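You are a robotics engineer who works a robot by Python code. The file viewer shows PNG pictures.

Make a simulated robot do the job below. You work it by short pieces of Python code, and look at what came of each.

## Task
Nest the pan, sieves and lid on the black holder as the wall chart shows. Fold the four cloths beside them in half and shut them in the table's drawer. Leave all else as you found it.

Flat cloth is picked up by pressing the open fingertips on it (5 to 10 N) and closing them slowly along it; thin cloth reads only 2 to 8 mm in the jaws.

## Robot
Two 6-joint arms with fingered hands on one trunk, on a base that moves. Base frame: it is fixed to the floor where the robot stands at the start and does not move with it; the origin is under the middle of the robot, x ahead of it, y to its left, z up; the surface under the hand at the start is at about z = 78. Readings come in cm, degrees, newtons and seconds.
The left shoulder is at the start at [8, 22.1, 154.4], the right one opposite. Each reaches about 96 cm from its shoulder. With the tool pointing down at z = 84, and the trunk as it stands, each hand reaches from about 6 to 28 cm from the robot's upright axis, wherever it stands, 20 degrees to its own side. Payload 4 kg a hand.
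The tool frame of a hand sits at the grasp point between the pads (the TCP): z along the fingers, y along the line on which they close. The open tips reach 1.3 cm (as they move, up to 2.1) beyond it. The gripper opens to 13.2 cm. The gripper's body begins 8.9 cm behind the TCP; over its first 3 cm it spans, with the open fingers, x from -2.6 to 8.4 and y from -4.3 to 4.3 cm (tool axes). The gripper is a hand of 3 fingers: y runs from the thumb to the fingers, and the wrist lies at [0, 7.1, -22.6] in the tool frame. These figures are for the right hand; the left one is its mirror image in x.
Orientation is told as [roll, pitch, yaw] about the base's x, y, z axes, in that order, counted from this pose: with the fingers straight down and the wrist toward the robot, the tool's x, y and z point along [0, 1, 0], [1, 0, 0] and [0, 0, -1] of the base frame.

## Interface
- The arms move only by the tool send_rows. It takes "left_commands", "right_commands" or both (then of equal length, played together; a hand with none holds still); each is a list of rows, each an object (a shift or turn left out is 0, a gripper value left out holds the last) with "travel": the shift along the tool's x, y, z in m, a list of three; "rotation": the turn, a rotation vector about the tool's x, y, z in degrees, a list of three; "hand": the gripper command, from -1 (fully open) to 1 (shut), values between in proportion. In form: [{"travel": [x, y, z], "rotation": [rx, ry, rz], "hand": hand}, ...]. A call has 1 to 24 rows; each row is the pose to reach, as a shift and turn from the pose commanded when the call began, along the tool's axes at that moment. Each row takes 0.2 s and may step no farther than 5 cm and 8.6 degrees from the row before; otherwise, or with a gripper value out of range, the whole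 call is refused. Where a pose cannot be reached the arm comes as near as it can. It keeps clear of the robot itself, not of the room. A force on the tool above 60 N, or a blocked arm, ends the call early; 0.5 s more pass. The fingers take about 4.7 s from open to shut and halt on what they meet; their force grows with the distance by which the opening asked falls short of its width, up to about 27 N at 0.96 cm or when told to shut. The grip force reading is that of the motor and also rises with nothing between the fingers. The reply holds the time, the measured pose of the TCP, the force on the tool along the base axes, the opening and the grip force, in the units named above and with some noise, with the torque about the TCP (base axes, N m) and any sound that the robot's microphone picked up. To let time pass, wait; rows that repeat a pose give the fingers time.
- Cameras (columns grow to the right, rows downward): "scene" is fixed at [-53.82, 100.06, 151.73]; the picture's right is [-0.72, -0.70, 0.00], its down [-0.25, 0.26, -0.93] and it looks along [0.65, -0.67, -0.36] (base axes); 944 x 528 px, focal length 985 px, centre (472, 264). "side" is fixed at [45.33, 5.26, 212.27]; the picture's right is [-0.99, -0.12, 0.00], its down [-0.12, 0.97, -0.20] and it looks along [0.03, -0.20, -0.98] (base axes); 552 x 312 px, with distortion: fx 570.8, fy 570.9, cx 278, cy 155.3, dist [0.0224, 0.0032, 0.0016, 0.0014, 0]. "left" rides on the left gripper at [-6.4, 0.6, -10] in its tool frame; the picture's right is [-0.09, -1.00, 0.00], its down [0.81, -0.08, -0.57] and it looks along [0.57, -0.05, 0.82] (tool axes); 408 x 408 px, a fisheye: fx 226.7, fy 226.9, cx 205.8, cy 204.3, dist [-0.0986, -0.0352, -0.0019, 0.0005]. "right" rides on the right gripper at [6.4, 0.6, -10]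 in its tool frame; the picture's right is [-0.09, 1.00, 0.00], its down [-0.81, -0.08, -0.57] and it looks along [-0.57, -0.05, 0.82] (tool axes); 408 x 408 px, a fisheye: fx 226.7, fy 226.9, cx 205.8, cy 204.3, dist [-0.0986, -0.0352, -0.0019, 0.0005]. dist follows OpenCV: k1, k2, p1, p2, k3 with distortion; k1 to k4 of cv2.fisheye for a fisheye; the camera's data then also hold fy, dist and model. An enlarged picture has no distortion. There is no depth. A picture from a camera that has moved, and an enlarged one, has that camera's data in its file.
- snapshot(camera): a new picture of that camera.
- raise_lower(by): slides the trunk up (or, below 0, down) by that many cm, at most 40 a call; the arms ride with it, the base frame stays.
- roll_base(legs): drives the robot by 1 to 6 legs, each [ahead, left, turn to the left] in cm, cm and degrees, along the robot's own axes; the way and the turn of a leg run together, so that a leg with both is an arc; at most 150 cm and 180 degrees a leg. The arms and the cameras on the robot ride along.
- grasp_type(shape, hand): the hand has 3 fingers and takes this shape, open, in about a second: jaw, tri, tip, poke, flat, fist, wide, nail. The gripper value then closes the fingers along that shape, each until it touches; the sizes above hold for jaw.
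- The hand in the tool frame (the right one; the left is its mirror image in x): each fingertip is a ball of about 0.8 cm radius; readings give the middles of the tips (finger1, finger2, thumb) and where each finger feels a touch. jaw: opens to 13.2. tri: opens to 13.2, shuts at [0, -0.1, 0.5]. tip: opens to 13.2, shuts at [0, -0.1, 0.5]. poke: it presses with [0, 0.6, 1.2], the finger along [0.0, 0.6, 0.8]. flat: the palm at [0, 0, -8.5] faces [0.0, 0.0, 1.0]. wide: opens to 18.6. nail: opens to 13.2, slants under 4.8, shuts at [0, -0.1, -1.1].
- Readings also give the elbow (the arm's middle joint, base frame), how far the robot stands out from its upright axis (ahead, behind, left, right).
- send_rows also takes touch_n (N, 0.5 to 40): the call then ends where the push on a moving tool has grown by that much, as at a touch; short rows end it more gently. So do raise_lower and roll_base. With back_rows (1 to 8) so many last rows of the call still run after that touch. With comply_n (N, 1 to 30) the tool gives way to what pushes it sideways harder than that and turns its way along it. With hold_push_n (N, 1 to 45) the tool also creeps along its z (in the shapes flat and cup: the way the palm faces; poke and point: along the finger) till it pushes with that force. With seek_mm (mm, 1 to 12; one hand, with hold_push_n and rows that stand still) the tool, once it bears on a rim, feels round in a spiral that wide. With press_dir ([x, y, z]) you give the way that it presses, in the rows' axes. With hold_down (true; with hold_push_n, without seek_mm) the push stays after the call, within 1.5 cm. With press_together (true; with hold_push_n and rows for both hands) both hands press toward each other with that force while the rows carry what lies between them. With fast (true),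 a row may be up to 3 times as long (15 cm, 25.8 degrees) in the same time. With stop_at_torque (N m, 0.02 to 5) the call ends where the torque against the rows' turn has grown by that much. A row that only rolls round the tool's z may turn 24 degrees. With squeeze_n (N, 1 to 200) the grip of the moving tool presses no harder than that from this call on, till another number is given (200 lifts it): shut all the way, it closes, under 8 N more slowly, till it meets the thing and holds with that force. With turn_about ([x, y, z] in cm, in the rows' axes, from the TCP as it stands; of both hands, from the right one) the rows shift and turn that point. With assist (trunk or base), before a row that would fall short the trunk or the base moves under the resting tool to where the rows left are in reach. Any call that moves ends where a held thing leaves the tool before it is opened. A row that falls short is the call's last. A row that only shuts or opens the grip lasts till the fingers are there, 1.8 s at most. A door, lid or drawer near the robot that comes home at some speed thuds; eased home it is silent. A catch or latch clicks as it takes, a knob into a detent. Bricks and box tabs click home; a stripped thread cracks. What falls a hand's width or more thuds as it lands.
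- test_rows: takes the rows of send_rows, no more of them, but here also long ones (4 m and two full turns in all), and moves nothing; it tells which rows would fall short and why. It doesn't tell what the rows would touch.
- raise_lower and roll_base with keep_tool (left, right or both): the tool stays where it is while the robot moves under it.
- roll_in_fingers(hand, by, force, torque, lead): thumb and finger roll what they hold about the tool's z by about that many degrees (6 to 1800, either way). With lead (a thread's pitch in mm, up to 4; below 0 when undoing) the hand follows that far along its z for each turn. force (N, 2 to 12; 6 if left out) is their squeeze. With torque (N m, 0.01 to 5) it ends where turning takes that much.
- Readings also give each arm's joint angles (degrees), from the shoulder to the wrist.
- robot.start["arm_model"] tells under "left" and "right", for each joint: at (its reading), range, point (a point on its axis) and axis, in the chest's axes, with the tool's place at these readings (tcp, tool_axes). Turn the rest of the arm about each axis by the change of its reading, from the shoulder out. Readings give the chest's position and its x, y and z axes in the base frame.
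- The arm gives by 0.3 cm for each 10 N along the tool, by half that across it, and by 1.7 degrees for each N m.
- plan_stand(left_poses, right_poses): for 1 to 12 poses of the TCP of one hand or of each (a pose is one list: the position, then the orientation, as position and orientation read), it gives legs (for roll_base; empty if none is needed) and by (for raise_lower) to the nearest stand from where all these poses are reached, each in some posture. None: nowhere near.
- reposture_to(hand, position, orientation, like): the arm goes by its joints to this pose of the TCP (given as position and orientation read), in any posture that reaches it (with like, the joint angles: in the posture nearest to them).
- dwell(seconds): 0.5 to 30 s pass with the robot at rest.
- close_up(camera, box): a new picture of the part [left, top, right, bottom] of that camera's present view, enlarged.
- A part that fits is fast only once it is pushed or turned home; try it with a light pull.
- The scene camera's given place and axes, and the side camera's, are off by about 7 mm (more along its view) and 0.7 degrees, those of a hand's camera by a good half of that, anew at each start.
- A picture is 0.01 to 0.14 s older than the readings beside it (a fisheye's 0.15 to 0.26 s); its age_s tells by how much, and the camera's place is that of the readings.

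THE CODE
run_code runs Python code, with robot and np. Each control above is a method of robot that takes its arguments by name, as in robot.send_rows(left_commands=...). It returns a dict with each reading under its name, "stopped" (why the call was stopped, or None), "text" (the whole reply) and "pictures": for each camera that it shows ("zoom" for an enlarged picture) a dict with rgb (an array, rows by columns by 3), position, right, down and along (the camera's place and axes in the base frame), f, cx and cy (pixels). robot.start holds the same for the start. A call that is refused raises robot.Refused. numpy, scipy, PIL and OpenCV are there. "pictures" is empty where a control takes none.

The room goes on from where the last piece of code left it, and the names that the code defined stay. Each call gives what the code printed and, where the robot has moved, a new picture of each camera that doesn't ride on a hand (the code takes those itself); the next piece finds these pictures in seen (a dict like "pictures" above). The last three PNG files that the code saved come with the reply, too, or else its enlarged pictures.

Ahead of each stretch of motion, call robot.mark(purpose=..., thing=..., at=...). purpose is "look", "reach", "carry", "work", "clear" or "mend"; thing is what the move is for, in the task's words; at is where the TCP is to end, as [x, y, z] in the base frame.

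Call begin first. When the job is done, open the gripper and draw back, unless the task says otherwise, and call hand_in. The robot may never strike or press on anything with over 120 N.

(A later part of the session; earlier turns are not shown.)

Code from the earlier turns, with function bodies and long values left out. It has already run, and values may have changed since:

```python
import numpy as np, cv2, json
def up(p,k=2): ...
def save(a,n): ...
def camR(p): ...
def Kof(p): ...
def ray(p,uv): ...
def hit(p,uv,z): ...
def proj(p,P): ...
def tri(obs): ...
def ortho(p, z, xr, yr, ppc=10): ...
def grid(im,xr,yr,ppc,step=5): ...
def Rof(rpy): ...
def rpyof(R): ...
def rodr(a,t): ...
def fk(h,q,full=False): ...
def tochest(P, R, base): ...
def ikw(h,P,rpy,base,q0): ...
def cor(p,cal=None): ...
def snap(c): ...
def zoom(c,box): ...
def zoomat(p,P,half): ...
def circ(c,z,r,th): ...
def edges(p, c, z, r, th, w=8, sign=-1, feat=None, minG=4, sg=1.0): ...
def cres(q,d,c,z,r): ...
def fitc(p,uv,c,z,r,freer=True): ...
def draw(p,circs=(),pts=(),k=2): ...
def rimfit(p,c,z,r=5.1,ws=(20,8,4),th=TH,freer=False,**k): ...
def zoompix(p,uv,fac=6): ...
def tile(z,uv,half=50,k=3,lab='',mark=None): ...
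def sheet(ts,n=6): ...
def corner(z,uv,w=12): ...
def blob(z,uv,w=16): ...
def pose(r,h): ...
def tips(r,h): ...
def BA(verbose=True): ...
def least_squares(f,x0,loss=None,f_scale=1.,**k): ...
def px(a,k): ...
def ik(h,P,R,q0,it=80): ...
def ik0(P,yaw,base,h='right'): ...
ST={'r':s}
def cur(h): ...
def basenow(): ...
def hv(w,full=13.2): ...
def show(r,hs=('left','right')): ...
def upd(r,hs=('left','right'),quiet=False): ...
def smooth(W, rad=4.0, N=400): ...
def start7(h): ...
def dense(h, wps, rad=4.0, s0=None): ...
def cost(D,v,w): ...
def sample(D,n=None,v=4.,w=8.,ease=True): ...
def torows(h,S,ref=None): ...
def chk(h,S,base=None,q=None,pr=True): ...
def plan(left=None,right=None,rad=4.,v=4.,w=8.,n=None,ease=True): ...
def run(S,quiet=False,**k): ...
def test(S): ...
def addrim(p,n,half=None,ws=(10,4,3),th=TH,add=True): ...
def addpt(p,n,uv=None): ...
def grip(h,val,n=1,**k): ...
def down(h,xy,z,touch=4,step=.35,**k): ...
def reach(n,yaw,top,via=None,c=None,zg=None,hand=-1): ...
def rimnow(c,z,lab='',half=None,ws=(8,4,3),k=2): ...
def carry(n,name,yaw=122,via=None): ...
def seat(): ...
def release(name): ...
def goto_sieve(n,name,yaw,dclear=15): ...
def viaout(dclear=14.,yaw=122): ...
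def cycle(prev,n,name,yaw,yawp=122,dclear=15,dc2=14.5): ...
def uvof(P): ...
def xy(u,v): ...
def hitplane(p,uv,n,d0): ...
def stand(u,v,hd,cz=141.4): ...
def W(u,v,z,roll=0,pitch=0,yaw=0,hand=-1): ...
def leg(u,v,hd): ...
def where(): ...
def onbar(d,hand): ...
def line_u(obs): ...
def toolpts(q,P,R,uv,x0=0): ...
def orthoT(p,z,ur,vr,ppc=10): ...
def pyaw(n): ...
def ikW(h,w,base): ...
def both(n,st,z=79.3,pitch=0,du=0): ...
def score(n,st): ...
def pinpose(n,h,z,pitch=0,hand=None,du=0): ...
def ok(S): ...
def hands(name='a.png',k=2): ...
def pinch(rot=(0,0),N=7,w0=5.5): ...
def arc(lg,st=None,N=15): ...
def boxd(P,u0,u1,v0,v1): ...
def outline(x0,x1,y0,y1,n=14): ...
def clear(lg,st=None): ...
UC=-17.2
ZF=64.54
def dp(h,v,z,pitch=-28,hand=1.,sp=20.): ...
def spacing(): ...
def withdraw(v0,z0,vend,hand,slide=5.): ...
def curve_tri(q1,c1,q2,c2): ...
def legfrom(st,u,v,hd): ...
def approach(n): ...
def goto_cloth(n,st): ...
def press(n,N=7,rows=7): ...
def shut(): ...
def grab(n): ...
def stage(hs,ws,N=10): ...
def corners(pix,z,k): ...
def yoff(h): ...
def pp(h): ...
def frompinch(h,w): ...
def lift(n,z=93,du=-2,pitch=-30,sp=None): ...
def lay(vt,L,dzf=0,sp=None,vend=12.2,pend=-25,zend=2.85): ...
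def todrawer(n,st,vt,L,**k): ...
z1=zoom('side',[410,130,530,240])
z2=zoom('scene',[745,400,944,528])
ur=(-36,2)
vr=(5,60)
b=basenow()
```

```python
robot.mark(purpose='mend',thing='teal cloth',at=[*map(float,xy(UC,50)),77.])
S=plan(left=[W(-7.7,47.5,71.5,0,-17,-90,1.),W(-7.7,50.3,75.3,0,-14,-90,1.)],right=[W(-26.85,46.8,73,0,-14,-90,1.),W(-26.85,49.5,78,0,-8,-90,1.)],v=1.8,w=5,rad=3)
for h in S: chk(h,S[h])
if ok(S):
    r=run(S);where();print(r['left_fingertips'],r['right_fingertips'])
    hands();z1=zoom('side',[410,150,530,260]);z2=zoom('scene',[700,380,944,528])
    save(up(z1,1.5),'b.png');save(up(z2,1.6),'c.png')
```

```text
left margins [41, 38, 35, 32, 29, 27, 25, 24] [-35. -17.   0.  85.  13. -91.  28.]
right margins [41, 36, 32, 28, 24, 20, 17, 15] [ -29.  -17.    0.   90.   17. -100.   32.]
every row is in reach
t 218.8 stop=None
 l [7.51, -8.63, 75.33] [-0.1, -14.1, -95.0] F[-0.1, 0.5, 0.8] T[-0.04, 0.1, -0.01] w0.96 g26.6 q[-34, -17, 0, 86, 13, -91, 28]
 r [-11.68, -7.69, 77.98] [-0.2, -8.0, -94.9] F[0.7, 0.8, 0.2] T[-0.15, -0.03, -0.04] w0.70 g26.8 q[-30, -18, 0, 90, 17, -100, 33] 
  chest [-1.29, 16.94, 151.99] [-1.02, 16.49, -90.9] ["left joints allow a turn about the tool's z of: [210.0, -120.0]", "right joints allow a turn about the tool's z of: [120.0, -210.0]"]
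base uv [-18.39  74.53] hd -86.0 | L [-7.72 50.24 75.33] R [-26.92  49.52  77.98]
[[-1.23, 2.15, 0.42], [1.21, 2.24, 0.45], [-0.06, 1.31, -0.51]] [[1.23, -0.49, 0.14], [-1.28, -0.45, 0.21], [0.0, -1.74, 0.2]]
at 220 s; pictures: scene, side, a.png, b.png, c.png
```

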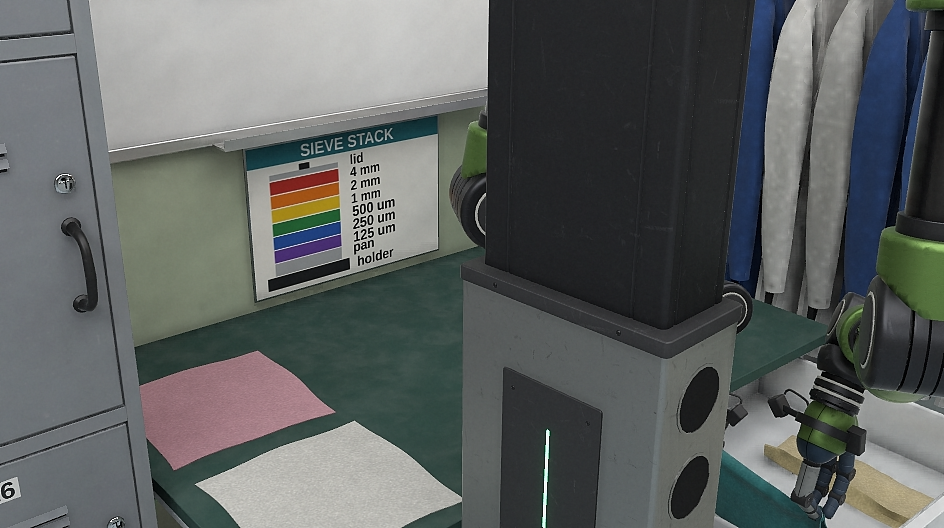

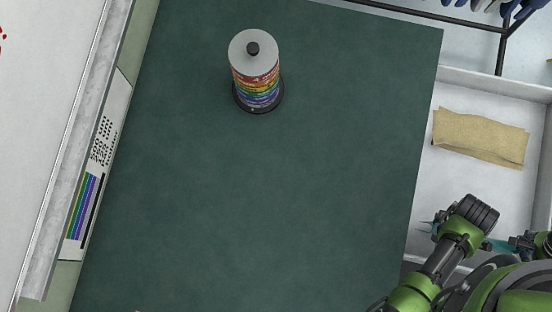

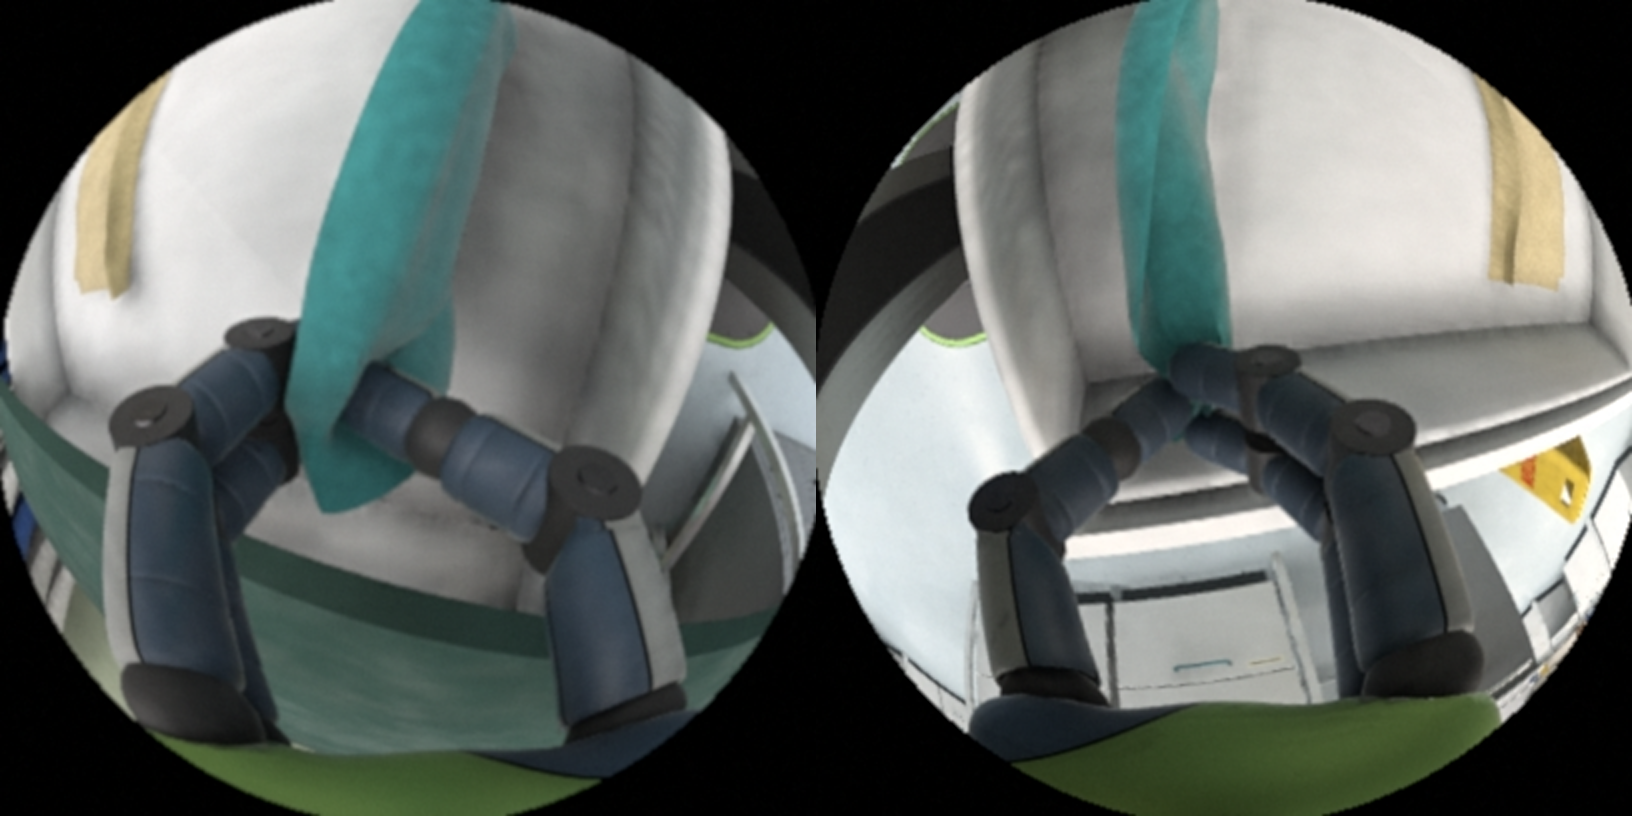

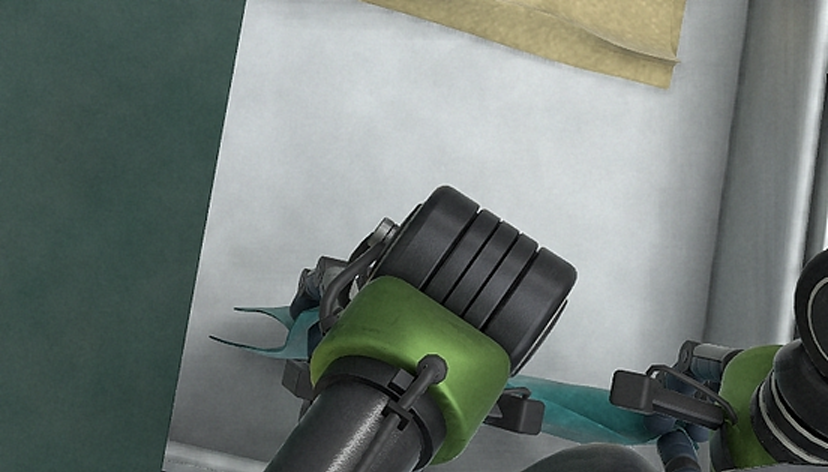

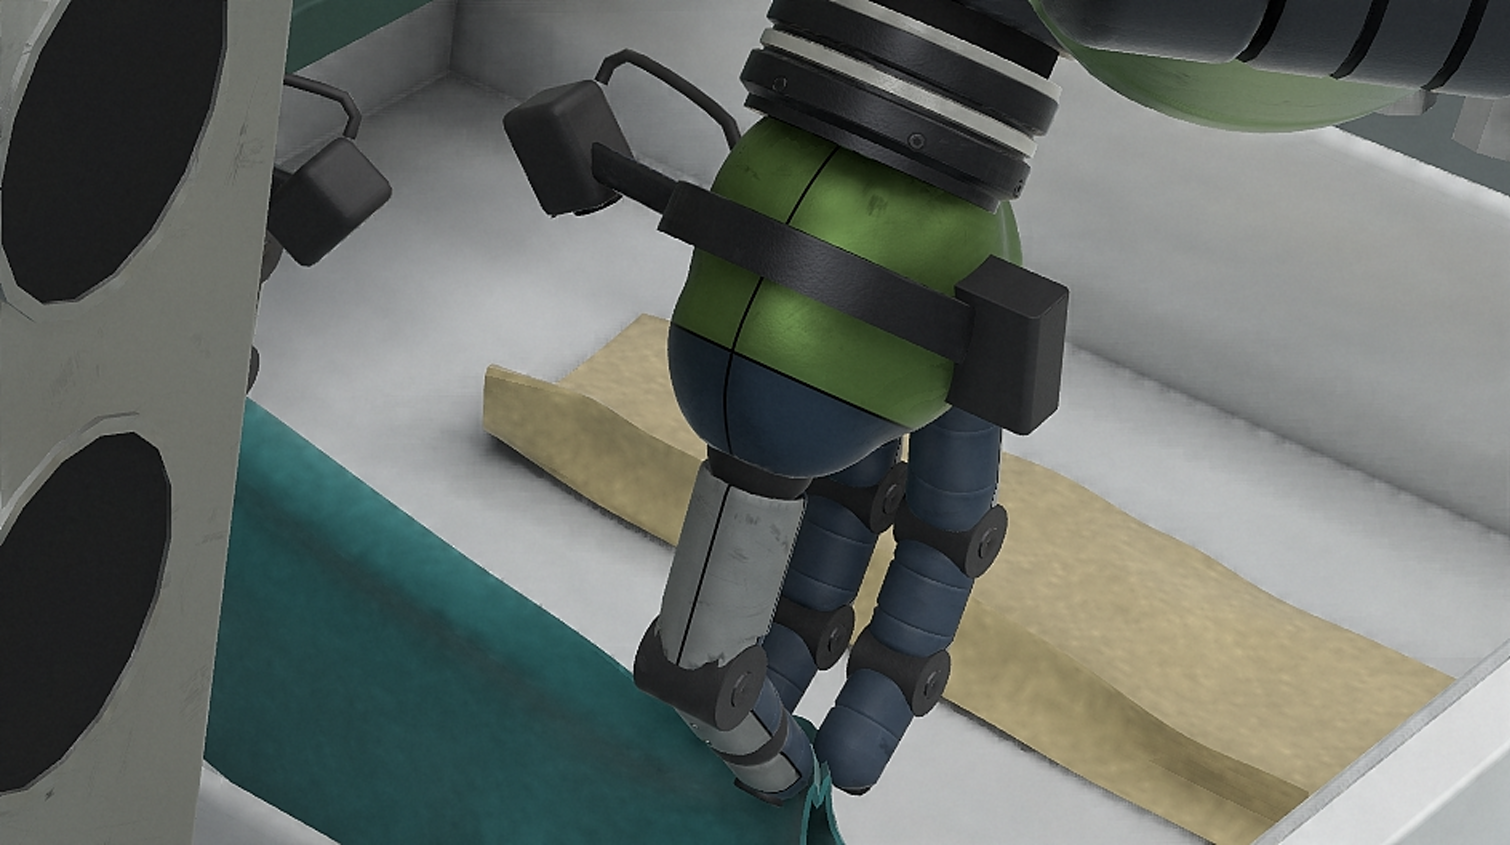

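```python
robot.mark(purpose='carry',thing='teal cloth',at=[*map(float,xy(UC,39.5)),67.2])
r=upd(robot.raise_lower(by=-5,keep_tool='both'));where()
zf=ZF
def PL(v,z,p): return frompinch('left',W(-7.7,v,zf+z,0,p,-90,1.))
def PR(v,z,p): return frompinch('right',W(-26.9,v,zf+z,0,p,-90,1.))
wl=[PL(48.3,8.6,-12),PL(47.3,7.4,-11),PL(45.6,6.3,-9),PL(42.6,3.9,-6),PL(40.2,2.7,-4)]
wr=[PR(50.2,11.3,-6),PR(48.9,10.1,-3),PR(46,8.9,1),PR(41.6,5.3,7),PR(37.9,2.9,12)]
S={}
for h,wp in(('left',wl),('right',wr)):
    w=np.vstack([start7(h)]+wp);w[0,5]+=360*np.round((w[1,5]-w[0,5])/360)
    tk=np.array([0,2,3.6,6.6,11.6,16]);t=np.arange(1,17)
    from scipy.interpolate import PchipInterpolator
    S[h]=PchipInterpolator(tk,w)(t);chk(h,S[h])
if not r['stopped'] and ok(S):
    r=run(S);where();print(r['left_fingertips'],r['right_fingertips'])
    hands();z1=zoom('side',[410,150,530,260]);z2=zoom('scene',[700,380,944,528])
    save(grid(orthoT(z1,64.8,ur,vr,16),ur,vr,16),'b.png');save(up(z2,1.6),'c.png')
```

```text
t 221.0 stop=None
 l [7.52, -8.53, 75.38] [-0.1, -14.0, -95.0] F[-0.2, 0.3, 0.7] T[-0.02, 0.06, 0.0] w0.96 g27.1 q[-34, -21, 0, 97, 13, -99, 30]
 r [-11.64, -7.77, 78.05] [-0.2, -8.0, -94.9] F[0.5, 1.0, 0.3] T[-0.21, -0.03, -0.03] w0.70 g26.8 q[-30, -20, 0, 101, 18, -108, 35] 
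  chest [-1.28, 16.94, 147.05] [-1.02, 16.49, -90.9] []
base uv [-18.39  74.53] hd -86.0 | L [-7.72 50.34 75.38] R [-26.88  49.45  78.05]
left margins [17, 18, 18, 18, 18, 17, 17, 17, 17, 18, 18, 18, 19, 19, 19, 20] [-24.   4.   0.  58.  12. -95.  17.]
right margins [8, 8, 8, 6, 6, 5, 4, 5, 5, 6, 7, 9, 10, 13, 18, 'x'] [-14.  32.   0.   7.  14. -89.  11.]
right hand would fall short: row 16 (row 16: the arm is stretched; short by 0.6 cm and 1.0 degrees; the last pose is in reach with the trunk moved by -5.0 cm; with assist the robot looks for a place from which the rows are in reach)
left fingertips at the last pose, as now bent (base frame): [[5.5, -19.1, 66.8], [7.8, -19.4, 66.8], [6.7, -18.3, 67.6]]
right fingertips at the last pose, as now bent (base frame): [[-11.5, -19.9, 67.0], [-13.9, -19.8, 67.0], [-12.6, -18.5, 67.3]]
at 221 s; pictures: scene, side
```

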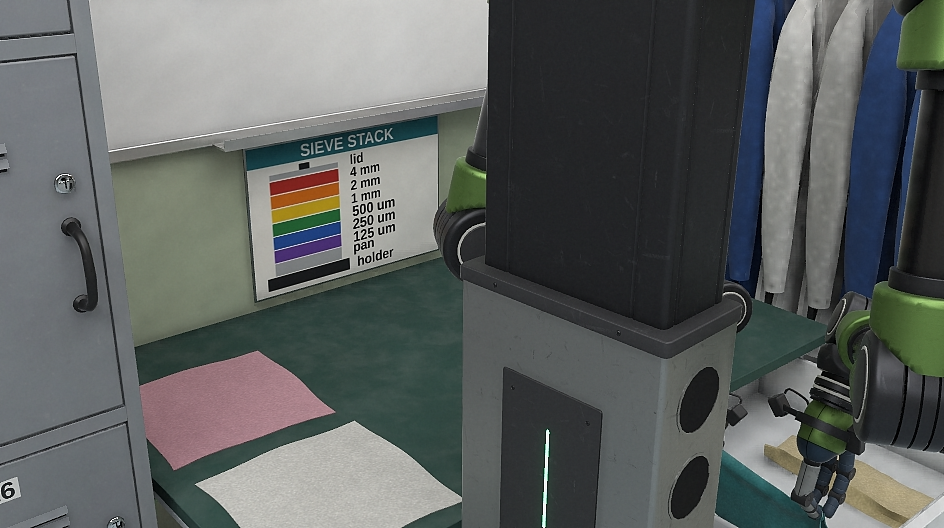

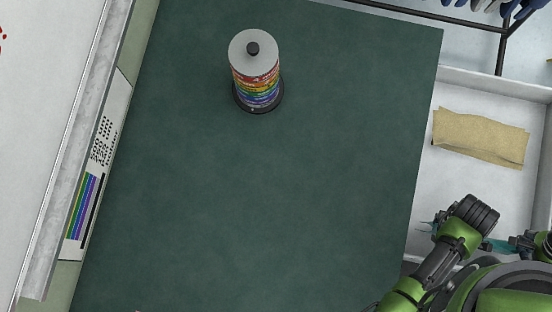

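```python
from scipy.interpolate import PchipInterpolator
wr=[PR(50.2,11.3,-6),PR(48.9,10.1,-3),PR(46,8.9,1),PR(41.6,5.3,6),PR(38.1,2.8,8)]
S={}
for h,wp in(('left',wl),('right',wr)):
    w=np.vstack([start7(h)]+wp);w[0,5]+=360*np.round((w[1,5]-w[0,5])/360)
    tk=np.array([0,2,3.6,6.6,11.6,16]);t=np.arange(1,17)
    S[h]=PchipInterpolator(tk,w)(t);chk(h,S[h])
if ok(S):
    r=run(S);where();print(r['left_fingertips'],r['right_fingertips'])
    hands();z1=zoom('side',[410,150,530,260]);z2=zoom('scene',[700,380,944,528])
    save(grid(orthoT(z1,64.8,ur,vr,16),ur,vr,16),'b.png');save(up(z2,1.6),'c.png')
```

```text
left margins [17, 18, 18, 18, 18, 17, 17, 17, 17, 18, 18, 18, 19, 19, 19, 20] [-24.   4.   0.  58.  12. -95.  17.]
right margins [8, 8, 8, 6, 5, 5, 4, 5, 5, 6, 8, 9, 11, 13, 16, 19] [-15.  22.   0.  27.  14. -96.  14.]
every row is in reach
t 224.8 stop=None
 l [6.89, -16.98, 67.05] [0.1, -3.9, -94.9] F[-0.8, 0.2, 0.4] T[-0.04, 0.03, 0.0] w0.96 g26.6 q[-24, 3, 0, 58, 12, -96, 18]
 r [-12.69, -20.18, 67.04] [-0.1, 8.1, -95.2] F[0.6, 0.2, 0.0] T[-0.04, -0.03, -0.04] w0.67 g26.7 q[-15, 21, 0, 28, 14, -96, 15] 
  chest [-1.28, 16.7, 147.06] [-1.02, 16.49, -90.9] ["left joints allow a turn about the tool's z of: [190.0, -140.0]", "right joints allow a turn about the tool's z of: [150.0, -190.0]"]
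base uv [-18.39  74.53] hd -86.0 | L [-7.62 41.87 67.05] R [-26.85  36.99  67.04]
[[-1.23, 2.15, 0.42], [1.21, 2.24, 0.45], [0.0, 1.24, -0.41]] [[1.14, -0.61, 0.18], [-1.18, -0.56, 0.22], [0.0, -1.74, 0.2]]
at 225 s; pictures: scene, side, a.png, b.png, c.png
```

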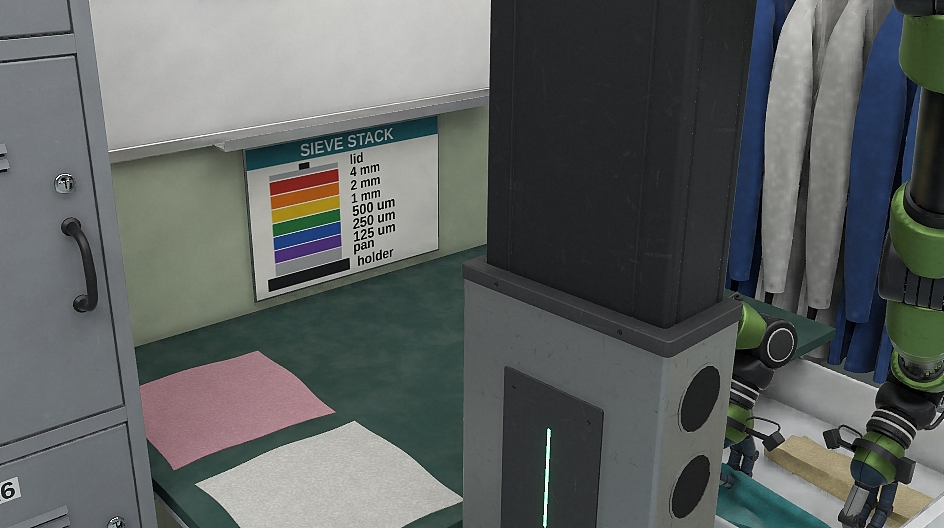

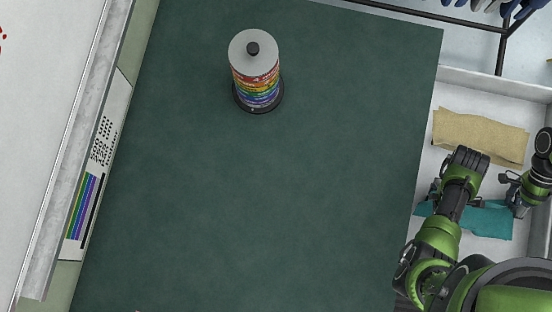

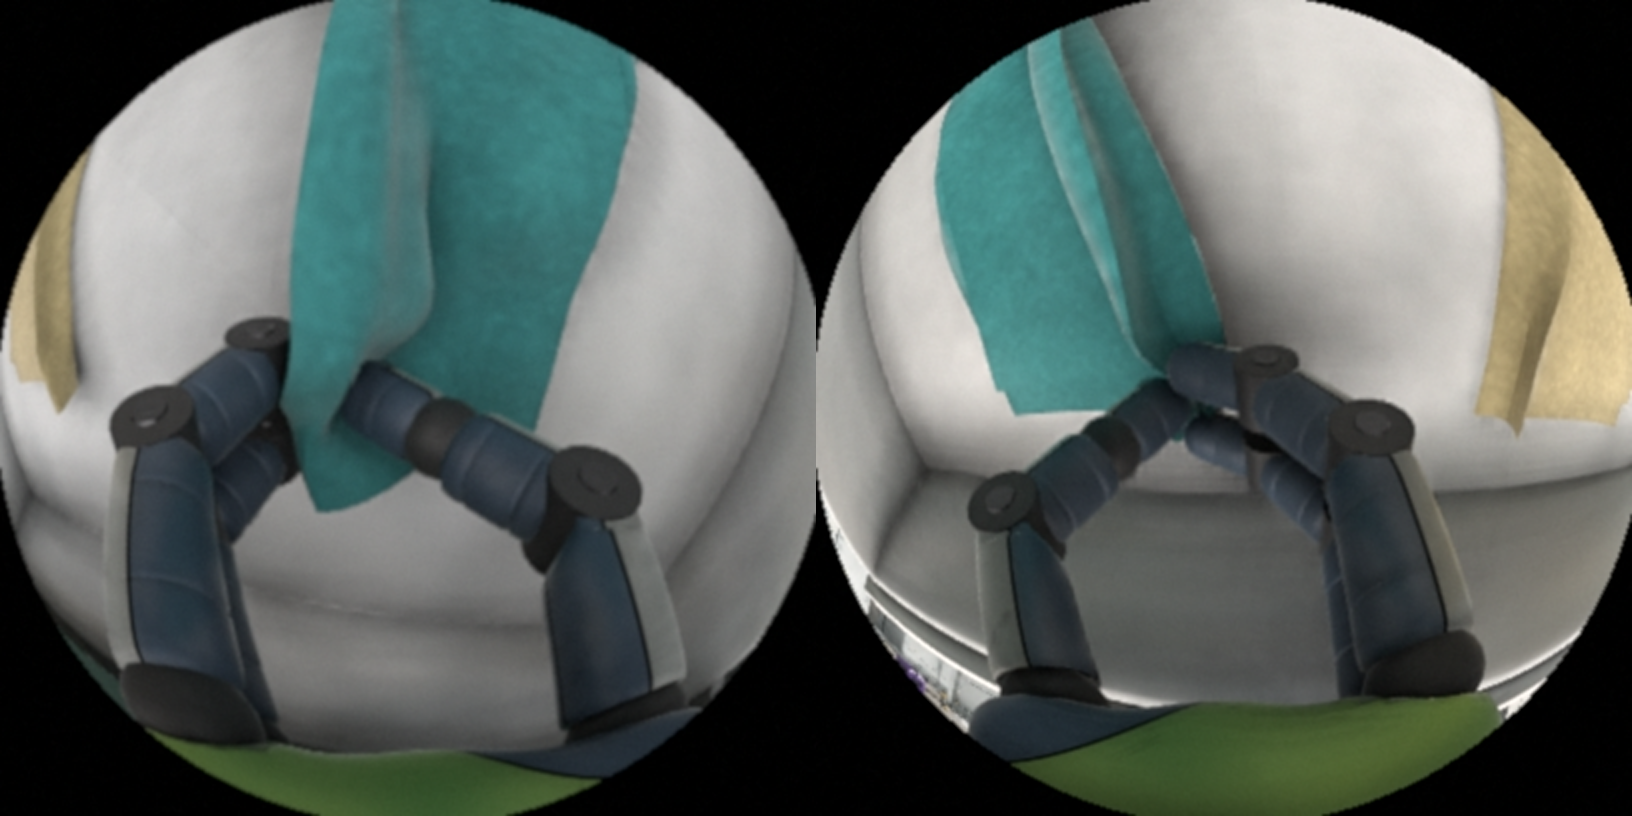

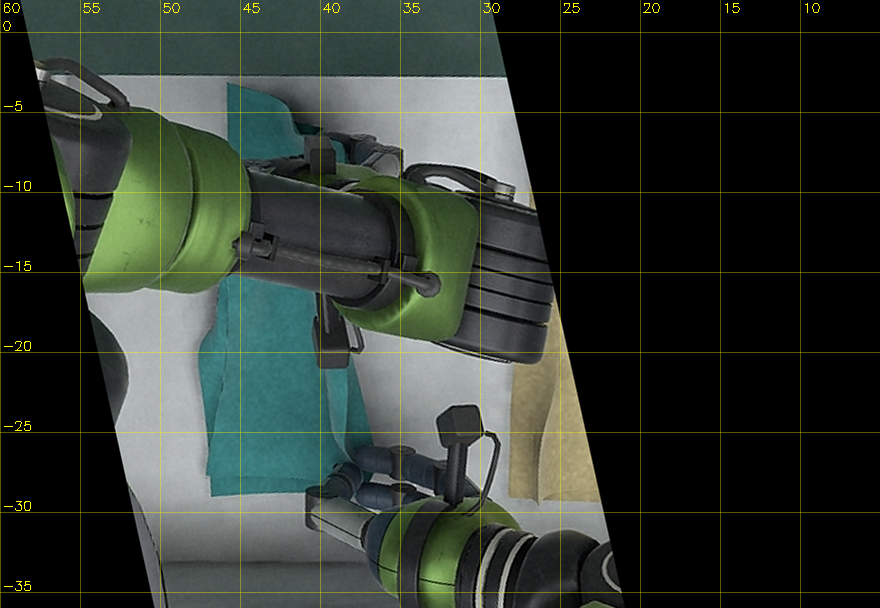

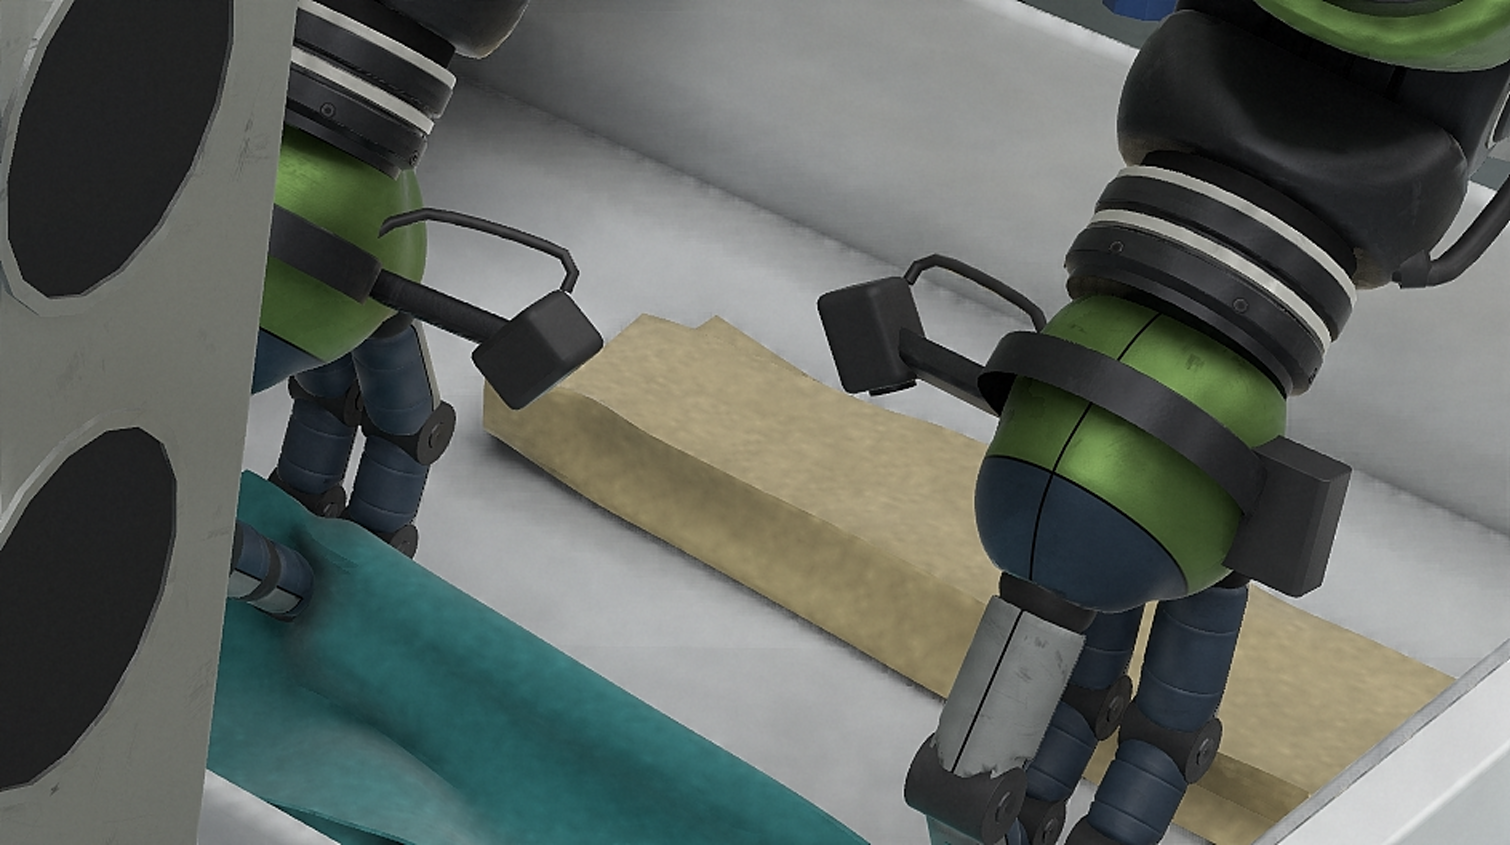

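```python
robot.mark(purpose='clear',thing='teal cloth',at=[*map(float,xy(UC,32.5)),85.])
z0=ZF+2.75
wl=[W(-7.65,40.6,z0,0,-4,-90,hv(2.0)),W(-7.65,38.4,z0,0,-4,-90,hv(4.2)),W(-7.6,33.4,z0+.5,0,-4,-90,hv(4.2)),W(-7.5,32.6,z0+5.5,0,-12,-90,hv(4.2)),W(-7.2,32,80,0,-22,-90,hv(6.5))]
wr=[W(-26.85,37,z0,0,7,-90,hv(1.6)),W(-26.85,36.6,z0,0,5,-90,hv(2.9)),W(-26.9,32.6,z0+.3,0,-1,-90,hv(2.9)),W(-27,32.2,z0+5.5,0,-10,-90,hv(2.9)),W(-27.2,32,80,0,-22,-90,hv(6.5))]
S={}
for h,wp in(('left',wl),('right',wr)):
    w=np.vstack([start7(h)]+wp);w[0,5]+=360*np.round((w[1,5]-w[0,5])/360)
    tk=np.array([0,2,5,9,12,16]);t=np.arange(1,17)
    S[h]=PchipInterpolator(tk,w)(t);chk(h,S[h])
if ok(S):
    r=run(S);where();print(r['left_fingertips'],r['right_fingertips'])
    hands();z1=zoom('side',[410,150,530,260]);z2=zoom('scene',[700,380,944,528])
    save(grid(orthoT(z1,64.8,ur,vr,16),ur,vr,16),'b.png');save(up(z2,1.6),'c.png')
```

```text
left margins [19, 19, 20, 20, 20, 21, 22, 23, 24, 21, 18, 16, 14, 13, 12, 11] [ -22.   -2.    0.   88.    6. -104.   18.]
right margins [19, 18, 18, 18, 18, 19, 20, 22, 22, 20, 16, 14, 13, 12, 12, 12] [ -18.   -6.    0.   92.    7. -103.   23.]
every row is in reach
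t 228.5 stop=None
 l [6.48, -26.83, 80.02] [0.0, -22.3, -95.0] F[0.0, 0.9, 0.7] T[-0.12, 0.0, 0.01] w6.50 g0.0 q[-22, -2, 0, 89, 6, -103, 18]
 r [-13.51, -25.09, 80.06] [0.1, -21.8, -94.7] F[0.0, 2.8, 0.2] T[-0.46, -0.02, -0.01] w6.43 g0.0 q[-18, -6, 0, 92, 7, -104, 22] 
  chest [-1.3, 16.82, 147.06] [-1.02, 16.49, -90.9] ["left joints allow a turn about the tool's z of: [190.0, -140.0]", "right joints allow a turn about the tool's z of: [130.0, -190.0]"]
base uv [-18.39  74.53] hd -86.0 | L [-7.18 32.02 80.02] R [-27.25  32.03  80.06]
[[-1.14, 3.98, 0.51], [1.26, 4.0, 0.44], [-0.01, -4.17, 0.39]] [[1.22, 3.99, 0.41], [-1.22, 3.98, 0.5], [0.11, -4.11, 0.41]]
at 229 s; pictures: scene, side, a.png, b.png, c.png
```

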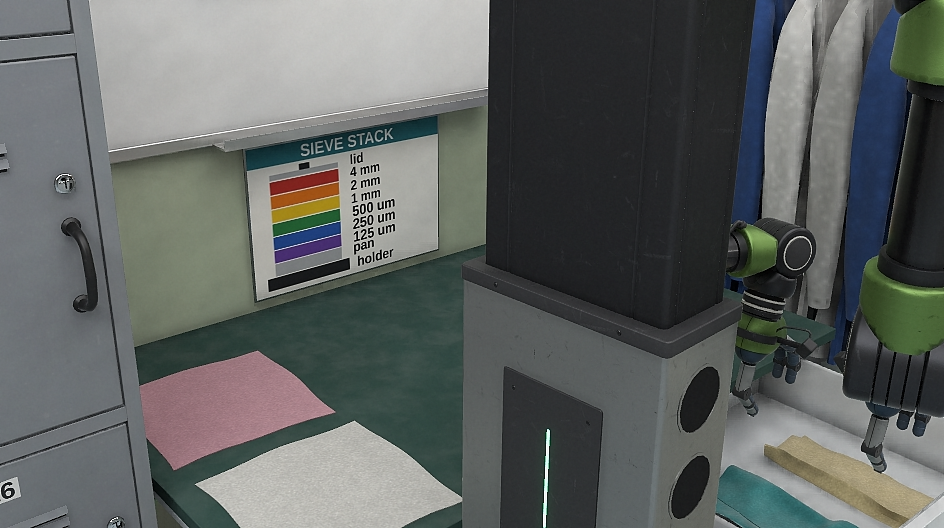

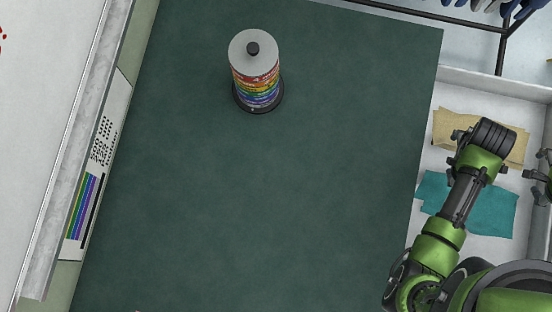

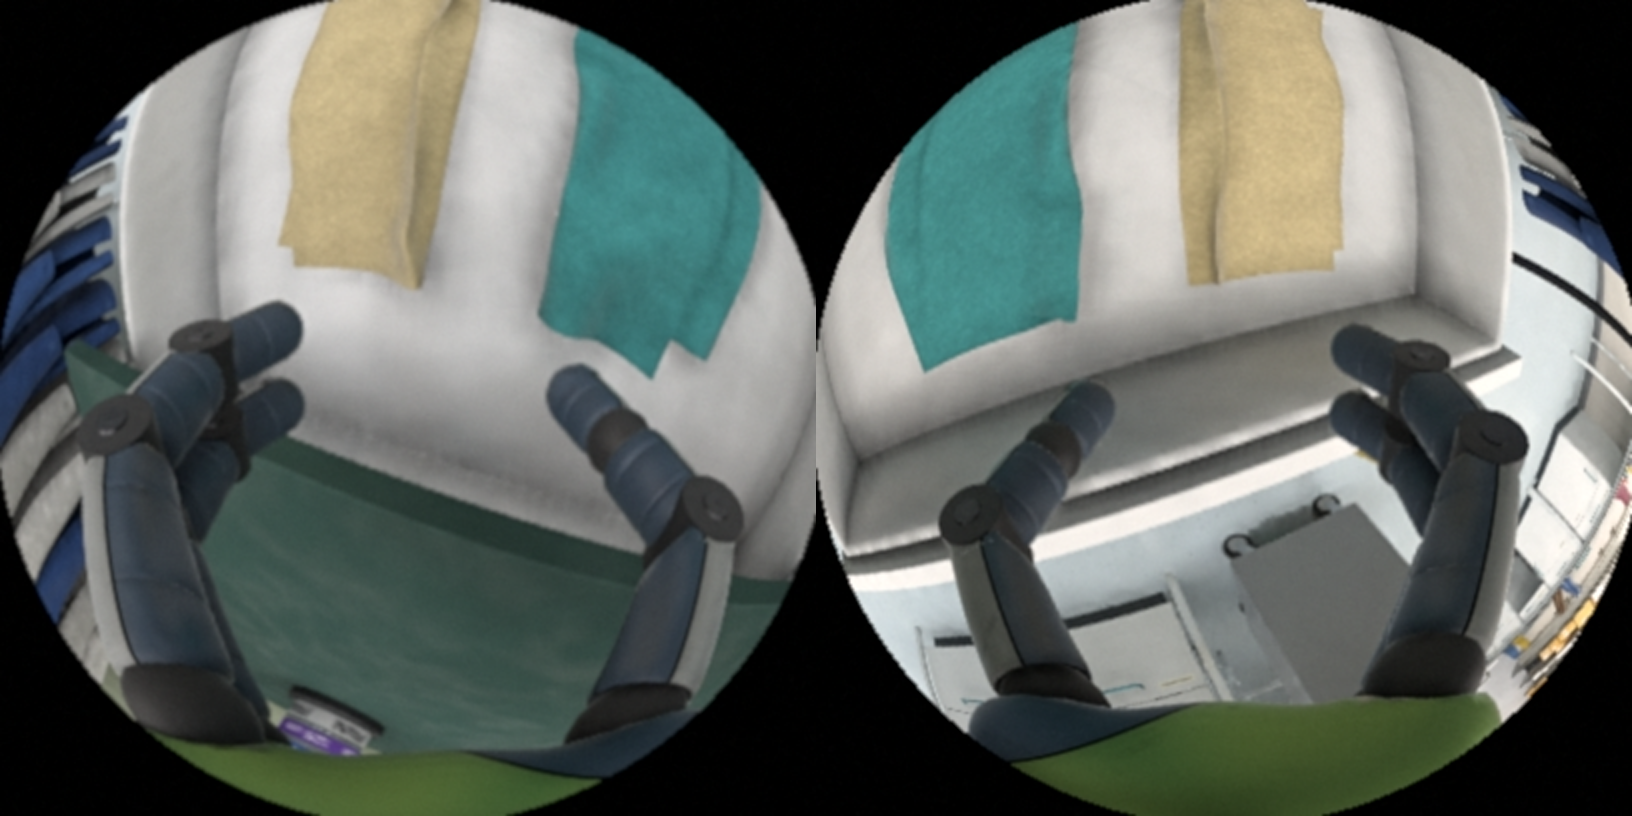

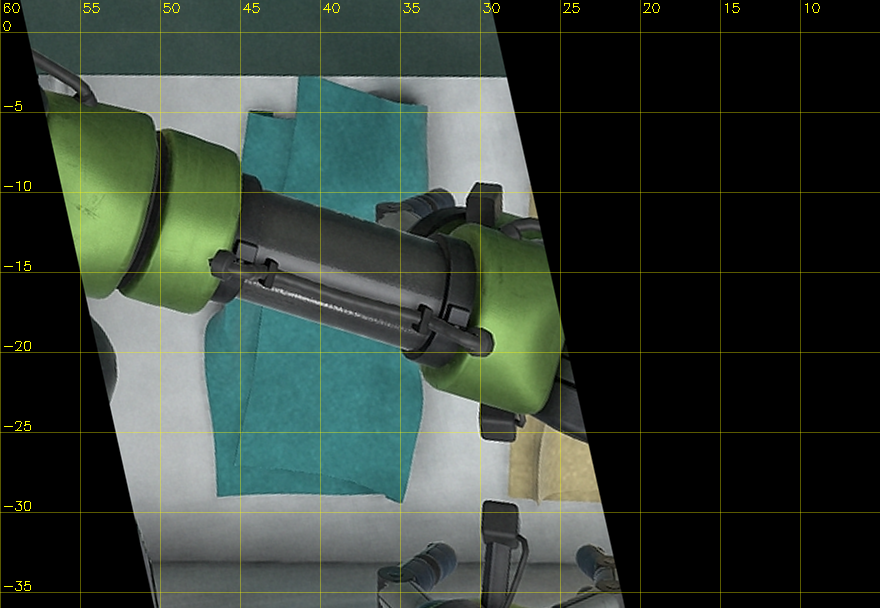

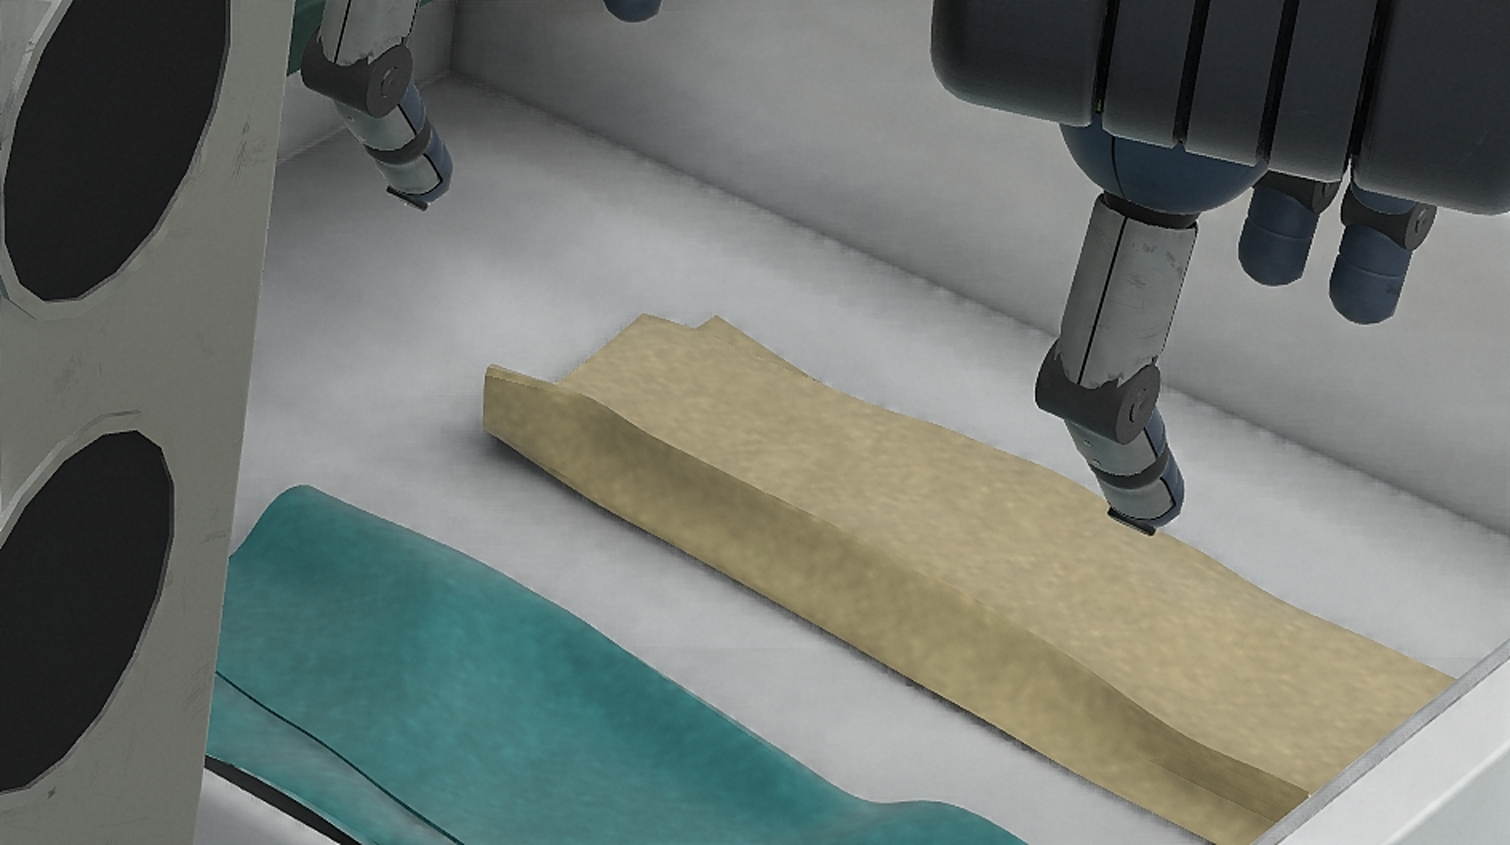

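```python
a,b=snap('left'),snap('right')
ur2=(-32,2);vr2=(28,52)
zl=zoomat(a,[*xy(-6,40),64.8],70)
ims=[grid(orthoT(p,64.85,ur2,vr2,22),ur2,vr2,22) for p in(a,b,z1)]
save(np.hstack(ims),'a.png');save(up(zl,1.5),'b.png')
```

```text
at 229 s; pictures: a.png, b.png
```

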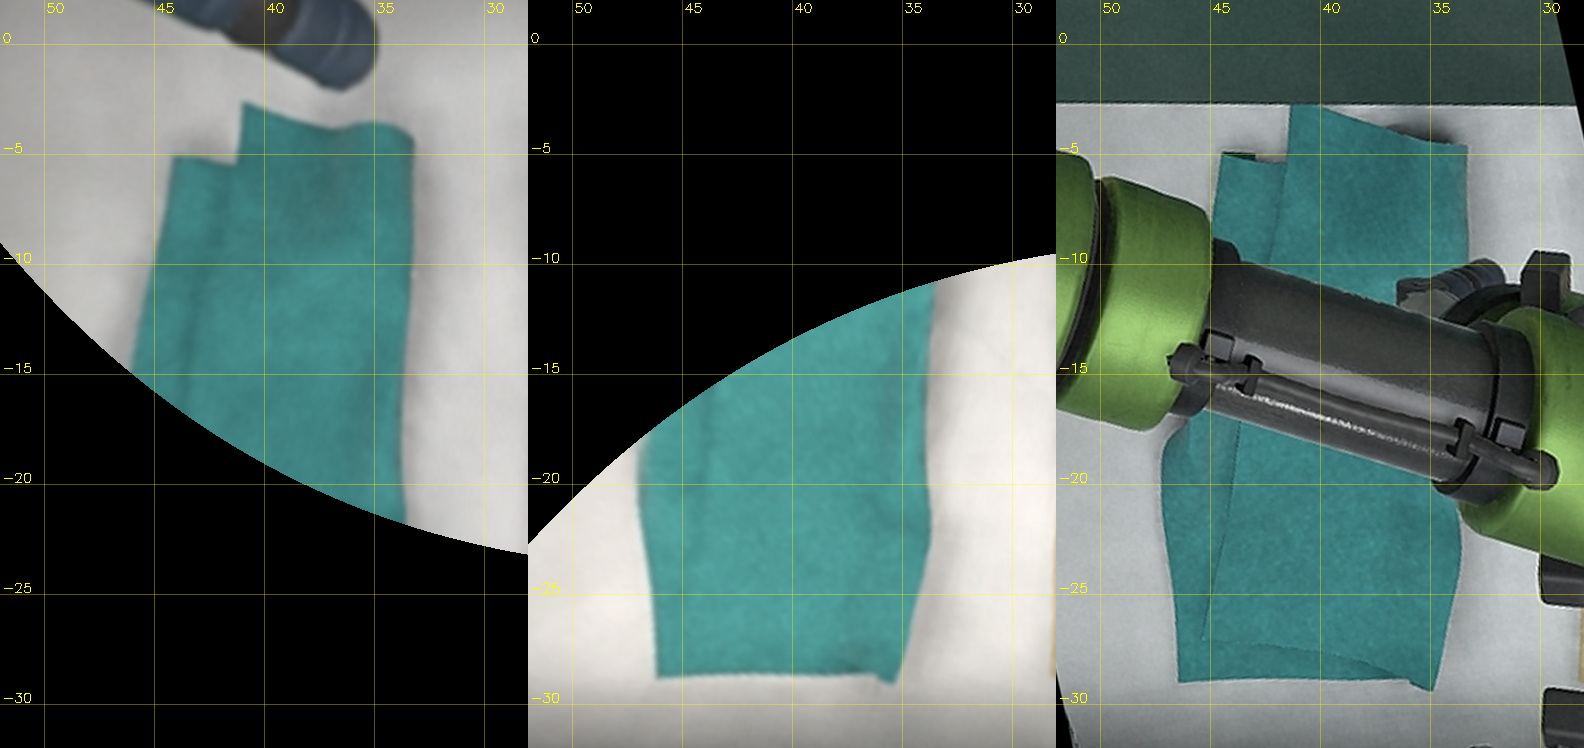

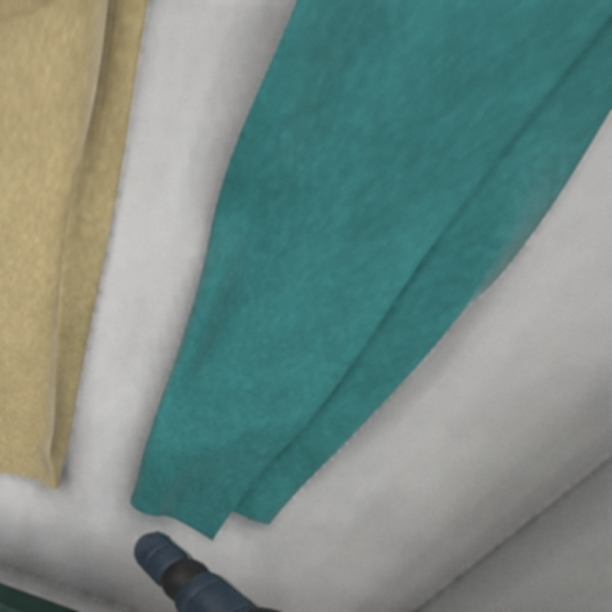

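```python
robot.mark(purpose='mend',thing='teal cloth',at=[*map(float,xy(-9.6,42.2)),66.1])
S=plan(left=[W(-8.2,38.6,70.5,0,-3,-90,hv(1.8)),W(-8.2,39.1,66.8,0,-.5,-90,hv(1.3))],v=2.0,w=4,rad=2)
chk('left',S['left'])
if ok(S):
    r=run(S);where();print(r['left_fingertips'])
    S={'left':np.tile(W(-8.2,39.1,66.5,0,-.5,-90,hv(1.3)),(4,1))}
    r=run(S,hold_push_n=4);where();print(r['left_fingertips'],r['text'][-400:])
    a=snap('left');z1=zoom('side',[410,150,530,260])
    save(up(a,2),'a.png');save(np.hstack([grid(orthoT(p,64.85,ur2,vr2,22),ur2,vr2,22) for p in(a,z1)]),'b.png')
```

```text
left margins [11, 11, 11, 11, 11, 11, 12, 13, 15, 18, 20] [-23.  13.   0.  44.  12. -95.  15.]
every row is in reach
t 232.0 stop=None
 l [5.94, -19.74, 66.78] [0.0, -0.2, -94.9] F[-0.2, 0.0, 0.3] T[-0.02, -0.03, 0.0] w1.25 g0.0 q[-22, 12, 0, 44, 12, -95, 16] 
  chest [-1.31, 16.78, 147.07] [-1.02, 16.49, -90.9] ["left joints allow a turn about the tool's z of: [190.0, -140.0]"]
base uv [-18.39  74.53] hd -86.0 | L [-8.33 39.04 66.78] R [-27.26  32.04  80.04]
[[-1.17, 1.52, 0.49], [1.14, 1.43, 0.52], [0.05, -1.46, 0.33]]
t 233.2 stop=None
 l [6.13, -19.71, 66.22] [0.1, -0.8, -94.9] F[-0.7, 0.2, 1.3] T[-0.01, -0.11, -0.01] w1.25 g0.2 q[-22, 13, 0, 43, 12, -93, 15] 
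  chest [-1.32, 16.79, 147.07] [-1.02, 16.49, -90.9] ['left_mean force: [-0.62, -0.01, 0.82]', 'right_mean force: [0.02, 2.49, 0.15]', "left joints allow a turn about the tool's z of: [190.0, -140.0]"]
base uv [-18.39  74.53] hd -86.0 | L [-8.14 39.08 66.22] R [-27.27  32.05  80.04]
[[-1.17, 1.52, 0.49], [1.14, 1.43, 0.52], [0.05, -1.46, 0.33]] s: [-18.3, -5.6, 0.0, 92.4, 6.9, -103.6, 22.5]
right_elbow: [-23.5, 9.3, 109.4]
left joints allow a turn about the tool's z of: [190.0, -140.0]
trunk travel left (down, up): [-72.3, 11.7]
robot x, y, heading: [-1.02, 16.49, -90.9]
stands out: [50.0, 29.0, 31.0, 31.0]
chest position: [-1.32, 16.79, 147.07]
chest axes: [[-0.0178, -0.9998, -0.0016], [0.9998, -0.0178, 0.0002], [-0.0002, -0.0016, 1.0]]
at 233 s; pictures: scene, side, a.png, b.png
```

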